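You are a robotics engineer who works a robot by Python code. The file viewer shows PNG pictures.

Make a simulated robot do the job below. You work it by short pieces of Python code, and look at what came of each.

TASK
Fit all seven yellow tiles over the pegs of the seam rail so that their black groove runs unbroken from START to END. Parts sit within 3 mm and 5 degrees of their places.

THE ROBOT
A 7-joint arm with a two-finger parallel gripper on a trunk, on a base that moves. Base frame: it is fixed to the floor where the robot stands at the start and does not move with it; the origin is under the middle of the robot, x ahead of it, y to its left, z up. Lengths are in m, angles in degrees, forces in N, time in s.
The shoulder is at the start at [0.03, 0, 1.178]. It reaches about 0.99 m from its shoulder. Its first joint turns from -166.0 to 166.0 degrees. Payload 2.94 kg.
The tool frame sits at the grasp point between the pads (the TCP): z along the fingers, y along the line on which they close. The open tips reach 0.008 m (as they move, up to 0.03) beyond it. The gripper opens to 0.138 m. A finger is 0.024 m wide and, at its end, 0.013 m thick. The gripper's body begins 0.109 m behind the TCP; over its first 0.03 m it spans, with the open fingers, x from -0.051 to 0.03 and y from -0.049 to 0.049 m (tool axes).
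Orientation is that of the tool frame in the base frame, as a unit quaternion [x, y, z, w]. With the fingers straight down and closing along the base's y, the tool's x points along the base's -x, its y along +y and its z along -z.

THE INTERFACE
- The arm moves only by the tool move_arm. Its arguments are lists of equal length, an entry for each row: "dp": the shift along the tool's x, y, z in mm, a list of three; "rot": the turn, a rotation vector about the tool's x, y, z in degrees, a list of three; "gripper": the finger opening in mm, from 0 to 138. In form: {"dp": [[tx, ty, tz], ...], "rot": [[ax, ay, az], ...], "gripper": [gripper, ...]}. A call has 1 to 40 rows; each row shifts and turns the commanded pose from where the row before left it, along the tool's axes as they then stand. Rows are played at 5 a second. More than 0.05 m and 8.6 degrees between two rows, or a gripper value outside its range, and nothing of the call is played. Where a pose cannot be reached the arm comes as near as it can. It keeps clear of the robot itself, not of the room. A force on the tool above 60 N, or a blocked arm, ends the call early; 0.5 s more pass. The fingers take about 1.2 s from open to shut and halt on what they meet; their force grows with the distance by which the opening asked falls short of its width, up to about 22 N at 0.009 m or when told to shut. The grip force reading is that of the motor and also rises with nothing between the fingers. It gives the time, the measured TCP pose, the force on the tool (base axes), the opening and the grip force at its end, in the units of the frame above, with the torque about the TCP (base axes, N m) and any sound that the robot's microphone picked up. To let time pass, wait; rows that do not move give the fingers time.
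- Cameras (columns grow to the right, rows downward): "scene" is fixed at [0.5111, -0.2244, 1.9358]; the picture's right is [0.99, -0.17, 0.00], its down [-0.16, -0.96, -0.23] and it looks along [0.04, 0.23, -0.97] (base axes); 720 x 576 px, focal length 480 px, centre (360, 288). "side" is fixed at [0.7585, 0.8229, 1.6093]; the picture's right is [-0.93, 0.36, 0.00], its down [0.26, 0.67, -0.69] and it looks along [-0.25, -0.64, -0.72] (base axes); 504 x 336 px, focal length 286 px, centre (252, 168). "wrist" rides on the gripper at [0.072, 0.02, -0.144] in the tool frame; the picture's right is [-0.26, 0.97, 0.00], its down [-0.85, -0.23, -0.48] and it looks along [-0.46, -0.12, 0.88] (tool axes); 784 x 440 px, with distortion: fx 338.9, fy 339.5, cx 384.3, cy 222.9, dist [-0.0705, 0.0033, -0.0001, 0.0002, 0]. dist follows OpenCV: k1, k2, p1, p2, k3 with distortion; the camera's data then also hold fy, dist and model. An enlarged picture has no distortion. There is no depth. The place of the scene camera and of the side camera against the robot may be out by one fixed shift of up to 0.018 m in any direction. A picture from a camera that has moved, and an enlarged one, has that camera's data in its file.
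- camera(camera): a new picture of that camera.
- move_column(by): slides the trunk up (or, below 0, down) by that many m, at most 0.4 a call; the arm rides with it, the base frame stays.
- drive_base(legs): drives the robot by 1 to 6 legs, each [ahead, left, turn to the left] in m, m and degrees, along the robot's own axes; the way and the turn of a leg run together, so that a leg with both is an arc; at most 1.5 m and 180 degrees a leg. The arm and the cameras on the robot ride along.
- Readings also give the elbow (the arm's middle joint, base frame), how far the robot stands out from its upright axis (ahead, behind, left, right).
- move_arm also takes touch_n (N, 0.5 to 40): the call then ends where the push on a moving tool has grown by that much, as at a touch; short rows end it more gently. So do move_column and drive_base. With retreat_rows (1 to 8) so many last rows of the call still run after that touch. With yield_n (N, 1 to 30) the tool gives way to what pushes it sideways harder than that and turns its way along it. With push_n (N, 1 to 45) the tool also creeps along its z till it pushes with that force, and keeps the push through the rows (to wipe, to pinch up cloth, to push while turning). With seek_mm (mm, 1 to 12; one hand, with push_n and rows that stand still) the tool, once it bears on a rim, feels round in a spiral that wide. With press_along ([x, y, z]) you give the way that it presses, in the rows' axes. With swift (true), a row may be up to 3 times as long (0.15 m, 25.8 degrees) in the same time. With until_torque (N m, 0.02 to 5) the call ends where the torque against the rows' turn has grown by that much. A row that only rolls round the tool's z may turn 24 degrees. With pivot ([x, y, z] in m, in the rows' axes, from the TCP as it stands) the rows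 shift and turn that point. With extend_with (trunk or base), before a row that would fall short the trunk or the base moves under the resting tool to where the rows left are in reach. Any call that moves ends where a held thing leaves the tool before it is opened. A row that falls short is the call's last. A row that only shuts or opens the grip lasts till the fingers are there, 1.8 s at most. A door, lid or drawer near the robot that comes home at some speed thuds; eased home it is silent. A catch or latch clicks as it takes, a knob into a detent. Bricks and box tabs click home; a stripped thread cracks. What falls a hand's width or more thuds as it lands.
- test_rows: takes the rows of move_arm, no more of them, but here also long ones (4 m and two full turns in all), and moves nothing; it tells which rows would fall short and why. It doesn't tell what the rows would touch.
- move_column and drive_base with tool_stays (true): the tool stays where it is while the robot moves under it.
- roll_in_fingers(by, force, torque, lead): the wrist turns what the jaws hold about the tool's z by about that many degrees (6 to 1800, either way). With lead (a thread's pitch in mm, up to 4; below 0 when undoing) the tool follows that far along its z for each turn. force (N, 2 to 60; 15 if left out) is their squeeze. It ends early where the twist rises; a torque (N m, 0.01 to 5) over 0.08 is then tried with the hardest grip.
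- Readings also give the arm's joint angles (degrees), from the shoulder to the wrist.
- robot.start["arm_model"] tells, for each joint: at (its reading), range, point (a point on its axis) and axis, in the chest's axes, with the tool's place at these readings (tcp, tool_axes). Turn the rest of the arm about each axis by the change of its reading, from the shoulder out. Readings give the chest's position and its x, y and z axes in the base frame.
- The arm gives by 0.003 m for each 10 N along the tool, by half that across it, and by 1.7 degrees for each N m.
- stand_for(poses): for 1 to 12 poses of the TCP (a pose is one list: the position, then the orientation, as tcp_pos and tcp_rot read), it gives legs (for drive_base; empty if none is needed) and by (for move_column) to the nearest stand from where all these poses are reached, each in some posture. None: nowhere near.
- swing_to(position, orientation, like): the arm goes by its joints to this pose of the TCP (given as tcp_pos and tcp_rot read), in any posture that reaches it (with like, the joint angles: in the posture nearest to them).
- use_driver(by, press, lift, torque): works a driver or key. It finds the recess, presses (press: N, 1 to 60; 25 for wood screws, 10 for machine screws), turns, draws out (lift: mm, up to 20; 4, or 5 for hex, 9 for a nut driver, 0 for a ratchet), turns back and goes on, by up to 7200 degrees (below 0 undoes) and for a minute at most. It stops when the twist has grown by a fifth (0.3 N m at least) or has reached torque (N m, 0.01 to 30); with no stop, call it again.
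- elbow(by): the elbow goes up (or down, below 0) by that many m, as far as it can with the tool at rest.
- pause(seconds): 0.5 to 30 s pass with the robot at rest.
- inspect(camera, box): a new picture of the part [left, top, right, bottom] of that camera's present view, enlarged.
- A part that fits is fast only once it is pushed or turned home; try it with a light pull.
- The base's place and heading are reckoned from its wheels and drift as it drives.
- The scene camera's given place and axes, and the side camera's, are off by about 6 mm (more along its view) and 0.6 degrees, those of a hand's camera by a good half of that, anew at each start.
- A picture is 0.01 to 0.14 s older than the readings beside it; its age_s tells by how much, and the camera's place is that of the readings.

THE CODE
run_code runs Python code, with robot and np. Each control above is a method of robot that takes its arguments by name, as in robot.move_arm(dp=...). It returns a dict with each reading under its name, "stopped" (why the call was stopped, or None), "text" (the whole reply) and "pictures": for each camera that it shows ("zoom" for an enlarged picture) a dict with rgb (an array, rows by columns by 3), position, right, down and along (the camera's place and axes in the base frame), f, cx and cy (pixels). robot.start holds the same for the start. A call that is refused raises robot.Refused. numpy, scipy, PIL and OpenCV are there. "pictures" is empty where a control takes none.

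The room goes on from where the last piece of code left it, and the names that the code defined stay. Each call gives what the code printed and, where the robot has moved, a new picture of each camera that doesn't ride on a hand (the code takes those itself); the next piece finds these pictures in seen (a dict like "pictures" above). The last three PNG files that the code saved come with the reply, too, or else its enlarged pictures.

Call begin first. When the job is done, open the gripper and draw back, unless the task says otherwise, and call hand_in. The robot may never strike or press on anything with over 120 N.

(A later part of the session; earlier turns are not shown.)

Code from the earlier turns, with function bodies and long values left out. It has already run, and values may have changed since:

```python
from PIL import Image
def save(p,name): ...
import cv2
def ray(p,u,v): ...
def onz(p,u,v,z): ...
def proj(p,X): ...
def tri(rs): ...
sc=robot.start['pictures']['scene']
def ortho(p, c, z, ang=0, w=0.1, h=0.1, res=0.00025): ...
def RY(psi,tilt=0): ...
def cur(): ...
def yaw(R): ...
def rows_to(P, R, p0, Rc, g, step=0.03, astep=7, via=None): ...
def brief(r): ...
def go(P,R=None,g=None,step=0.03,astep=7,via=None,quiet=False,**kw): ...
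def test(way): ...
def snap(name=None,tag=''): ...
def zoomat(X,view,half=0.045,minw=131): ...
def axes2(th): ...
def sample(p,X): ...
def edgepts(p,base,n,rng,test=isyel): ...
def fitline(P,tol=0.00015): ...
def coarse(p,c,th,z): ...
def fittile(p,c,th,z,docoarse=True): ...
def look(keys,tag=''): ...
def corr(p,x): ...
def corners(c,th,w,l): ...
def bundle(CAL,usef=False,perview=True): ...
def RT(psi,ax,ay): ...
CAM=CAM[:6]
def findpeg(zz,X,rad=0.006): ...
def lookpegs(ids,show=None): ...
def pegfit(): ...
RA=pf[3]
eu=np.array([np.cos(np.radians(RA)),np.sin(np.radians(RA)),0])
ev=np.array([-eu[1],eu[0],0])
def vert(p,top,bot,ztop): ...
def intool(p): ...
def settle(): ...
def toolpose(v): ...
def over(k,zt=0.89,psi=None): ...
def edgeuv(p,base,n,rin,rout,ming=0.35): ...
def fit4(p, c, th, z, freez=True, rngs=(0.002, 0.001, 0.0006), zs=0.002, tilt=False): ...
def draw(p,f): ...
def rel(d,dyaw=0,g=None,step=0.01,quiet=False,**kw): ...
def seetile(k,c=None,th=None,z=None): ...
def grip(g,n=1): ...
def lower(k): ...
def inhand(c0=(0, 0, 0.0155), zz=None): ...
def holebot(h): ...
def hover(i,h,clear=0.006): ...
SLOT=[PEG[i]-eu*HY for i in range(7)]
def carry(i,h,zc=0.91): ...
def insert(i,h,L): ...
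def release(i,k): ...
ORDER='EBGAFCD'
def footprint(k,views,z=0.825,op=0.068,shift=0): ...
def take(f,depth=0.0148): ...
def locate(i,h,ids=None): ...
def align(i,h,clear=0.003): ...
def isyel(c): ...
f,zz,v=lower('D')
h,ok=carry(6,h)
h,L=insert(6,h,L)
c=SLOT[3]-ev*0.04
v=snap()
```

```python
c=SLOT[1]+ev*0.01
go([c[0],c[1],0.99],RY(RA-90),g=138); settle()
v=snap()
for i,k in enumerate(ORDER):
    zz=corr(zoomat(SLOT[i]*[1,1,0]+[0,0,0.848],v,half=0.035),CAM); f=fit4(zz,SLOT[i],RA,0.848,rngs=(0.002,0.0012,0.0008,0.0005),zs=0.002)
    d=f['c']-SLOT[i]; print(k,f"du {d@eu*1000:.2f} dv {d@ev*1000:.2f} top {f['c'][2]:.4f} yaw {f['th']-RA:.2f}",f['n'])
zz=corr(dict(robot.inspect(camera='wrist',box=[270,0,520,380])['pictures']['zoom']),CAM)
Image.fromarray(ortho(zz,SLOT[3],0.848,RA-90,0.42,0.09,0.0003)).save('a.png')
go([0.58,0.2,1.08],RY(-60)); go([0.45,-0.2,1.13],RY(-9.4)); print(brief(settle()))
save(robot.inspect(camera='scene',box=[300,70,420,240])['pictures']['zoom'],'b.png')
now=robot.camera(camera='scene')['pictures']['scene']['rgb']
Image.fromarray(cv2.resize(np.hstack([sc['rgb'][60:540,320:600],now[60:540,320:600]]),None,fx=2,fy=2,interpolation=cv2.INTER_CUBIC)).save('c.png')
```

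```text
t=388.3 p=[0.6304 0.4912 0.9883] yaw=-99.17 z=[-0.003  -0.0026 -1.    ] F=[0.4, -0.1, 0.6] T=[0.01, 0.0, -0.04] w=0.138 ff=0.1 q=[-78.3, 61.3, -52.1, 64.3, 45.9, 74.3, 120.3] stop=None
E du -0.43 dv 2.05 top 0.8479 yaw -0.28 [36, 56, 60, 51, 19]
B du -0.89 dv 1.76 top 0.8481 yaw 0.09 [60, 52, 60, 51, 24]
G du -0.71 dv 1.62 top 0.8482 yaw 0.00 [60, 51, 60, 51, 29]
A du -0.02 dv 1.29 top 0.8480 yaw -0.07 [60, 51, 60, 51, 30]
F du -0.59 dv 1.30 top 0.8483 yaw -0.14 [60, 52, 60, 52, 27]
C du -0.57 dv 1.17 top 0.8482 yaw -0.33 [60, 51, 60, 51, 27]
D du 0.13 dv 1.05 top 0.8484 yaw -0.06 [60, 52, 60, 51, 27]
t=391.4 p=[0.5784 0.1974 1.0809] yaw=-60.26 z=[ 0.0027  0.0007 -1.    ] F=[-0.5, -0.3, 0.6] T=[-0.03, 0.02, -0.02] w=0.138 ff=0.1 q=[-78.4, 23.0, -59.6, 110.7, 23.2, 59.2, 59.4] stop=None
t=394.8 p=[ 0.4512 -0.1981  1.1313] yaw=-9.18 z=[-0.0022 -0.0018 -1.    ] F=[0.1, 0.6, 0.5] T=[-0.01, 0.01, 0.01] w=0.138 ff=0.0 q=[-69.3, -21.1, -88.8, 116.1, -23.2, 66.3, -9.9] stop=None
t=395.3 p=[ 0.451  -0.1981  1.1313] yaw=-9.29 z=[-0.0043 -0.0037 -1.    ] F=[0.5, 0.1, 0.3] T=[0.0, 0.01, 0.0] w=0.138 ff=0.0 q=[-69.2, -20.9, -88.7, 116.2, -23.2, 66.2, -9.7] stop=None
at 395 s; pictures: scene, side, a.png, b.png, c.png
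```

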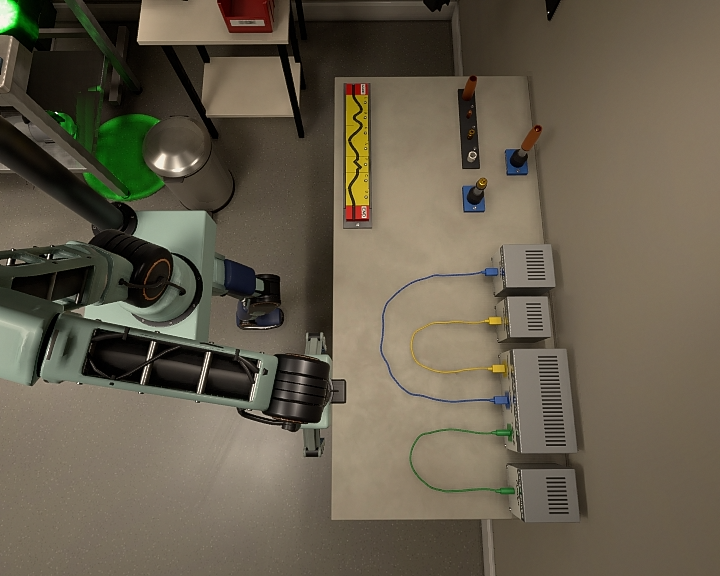

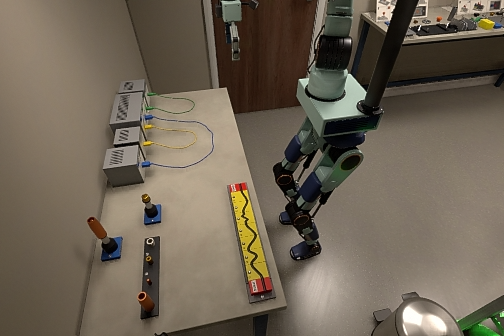

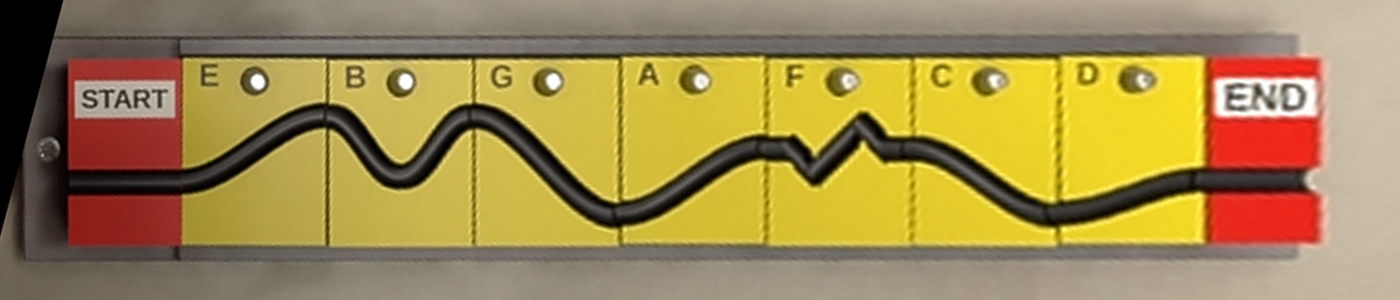

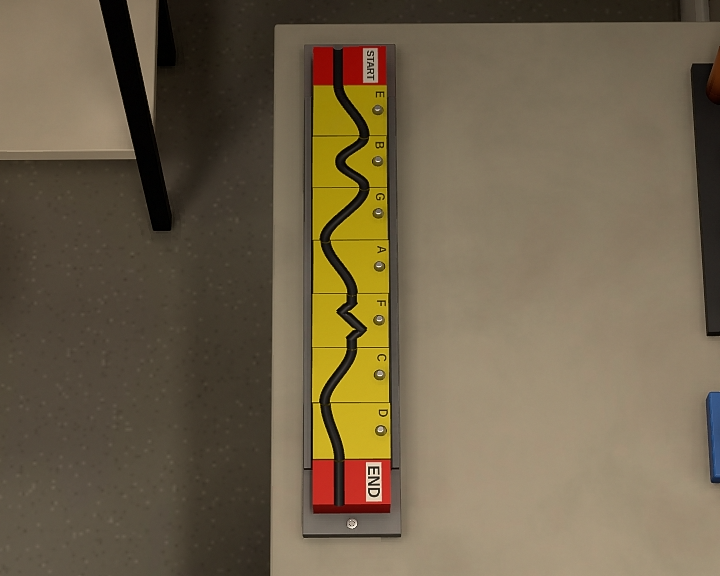

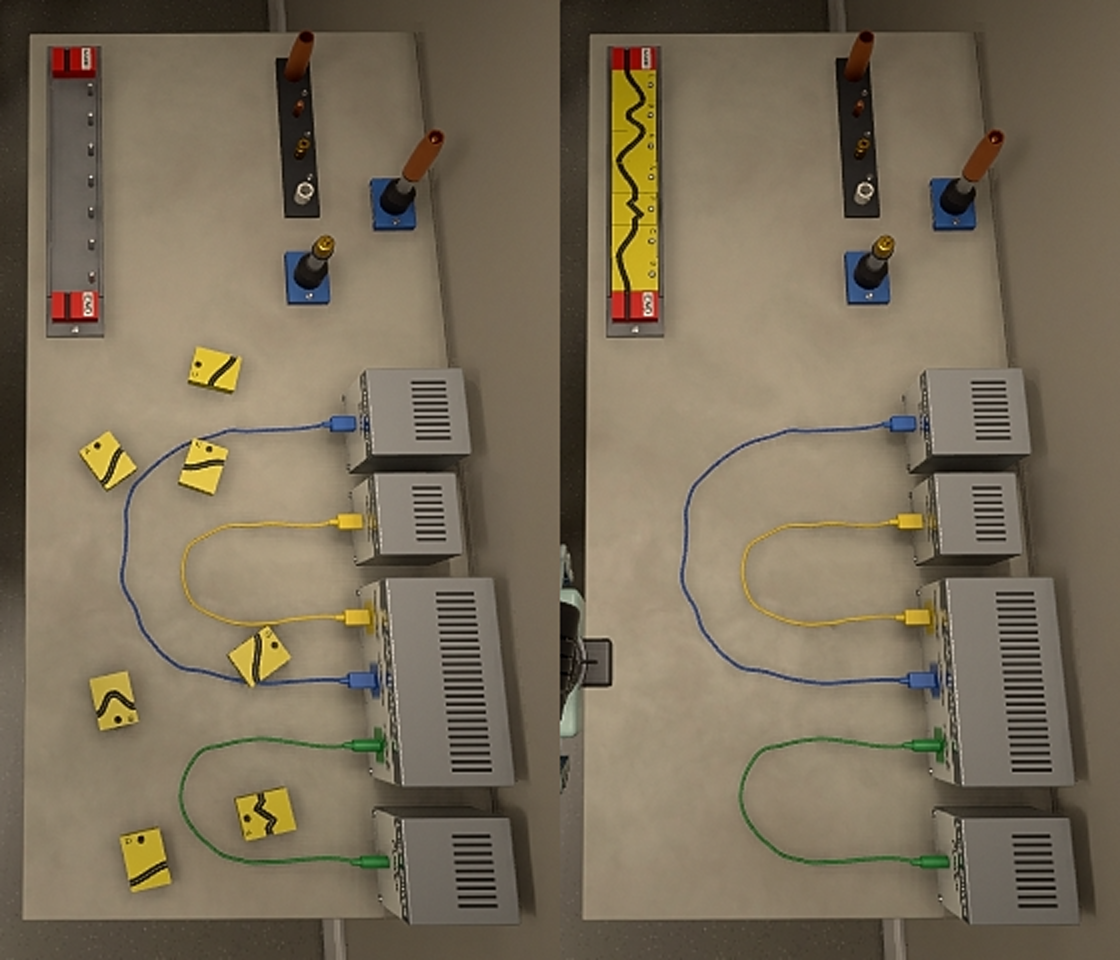

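Request:
hand_in()

```text
Handed in.
```

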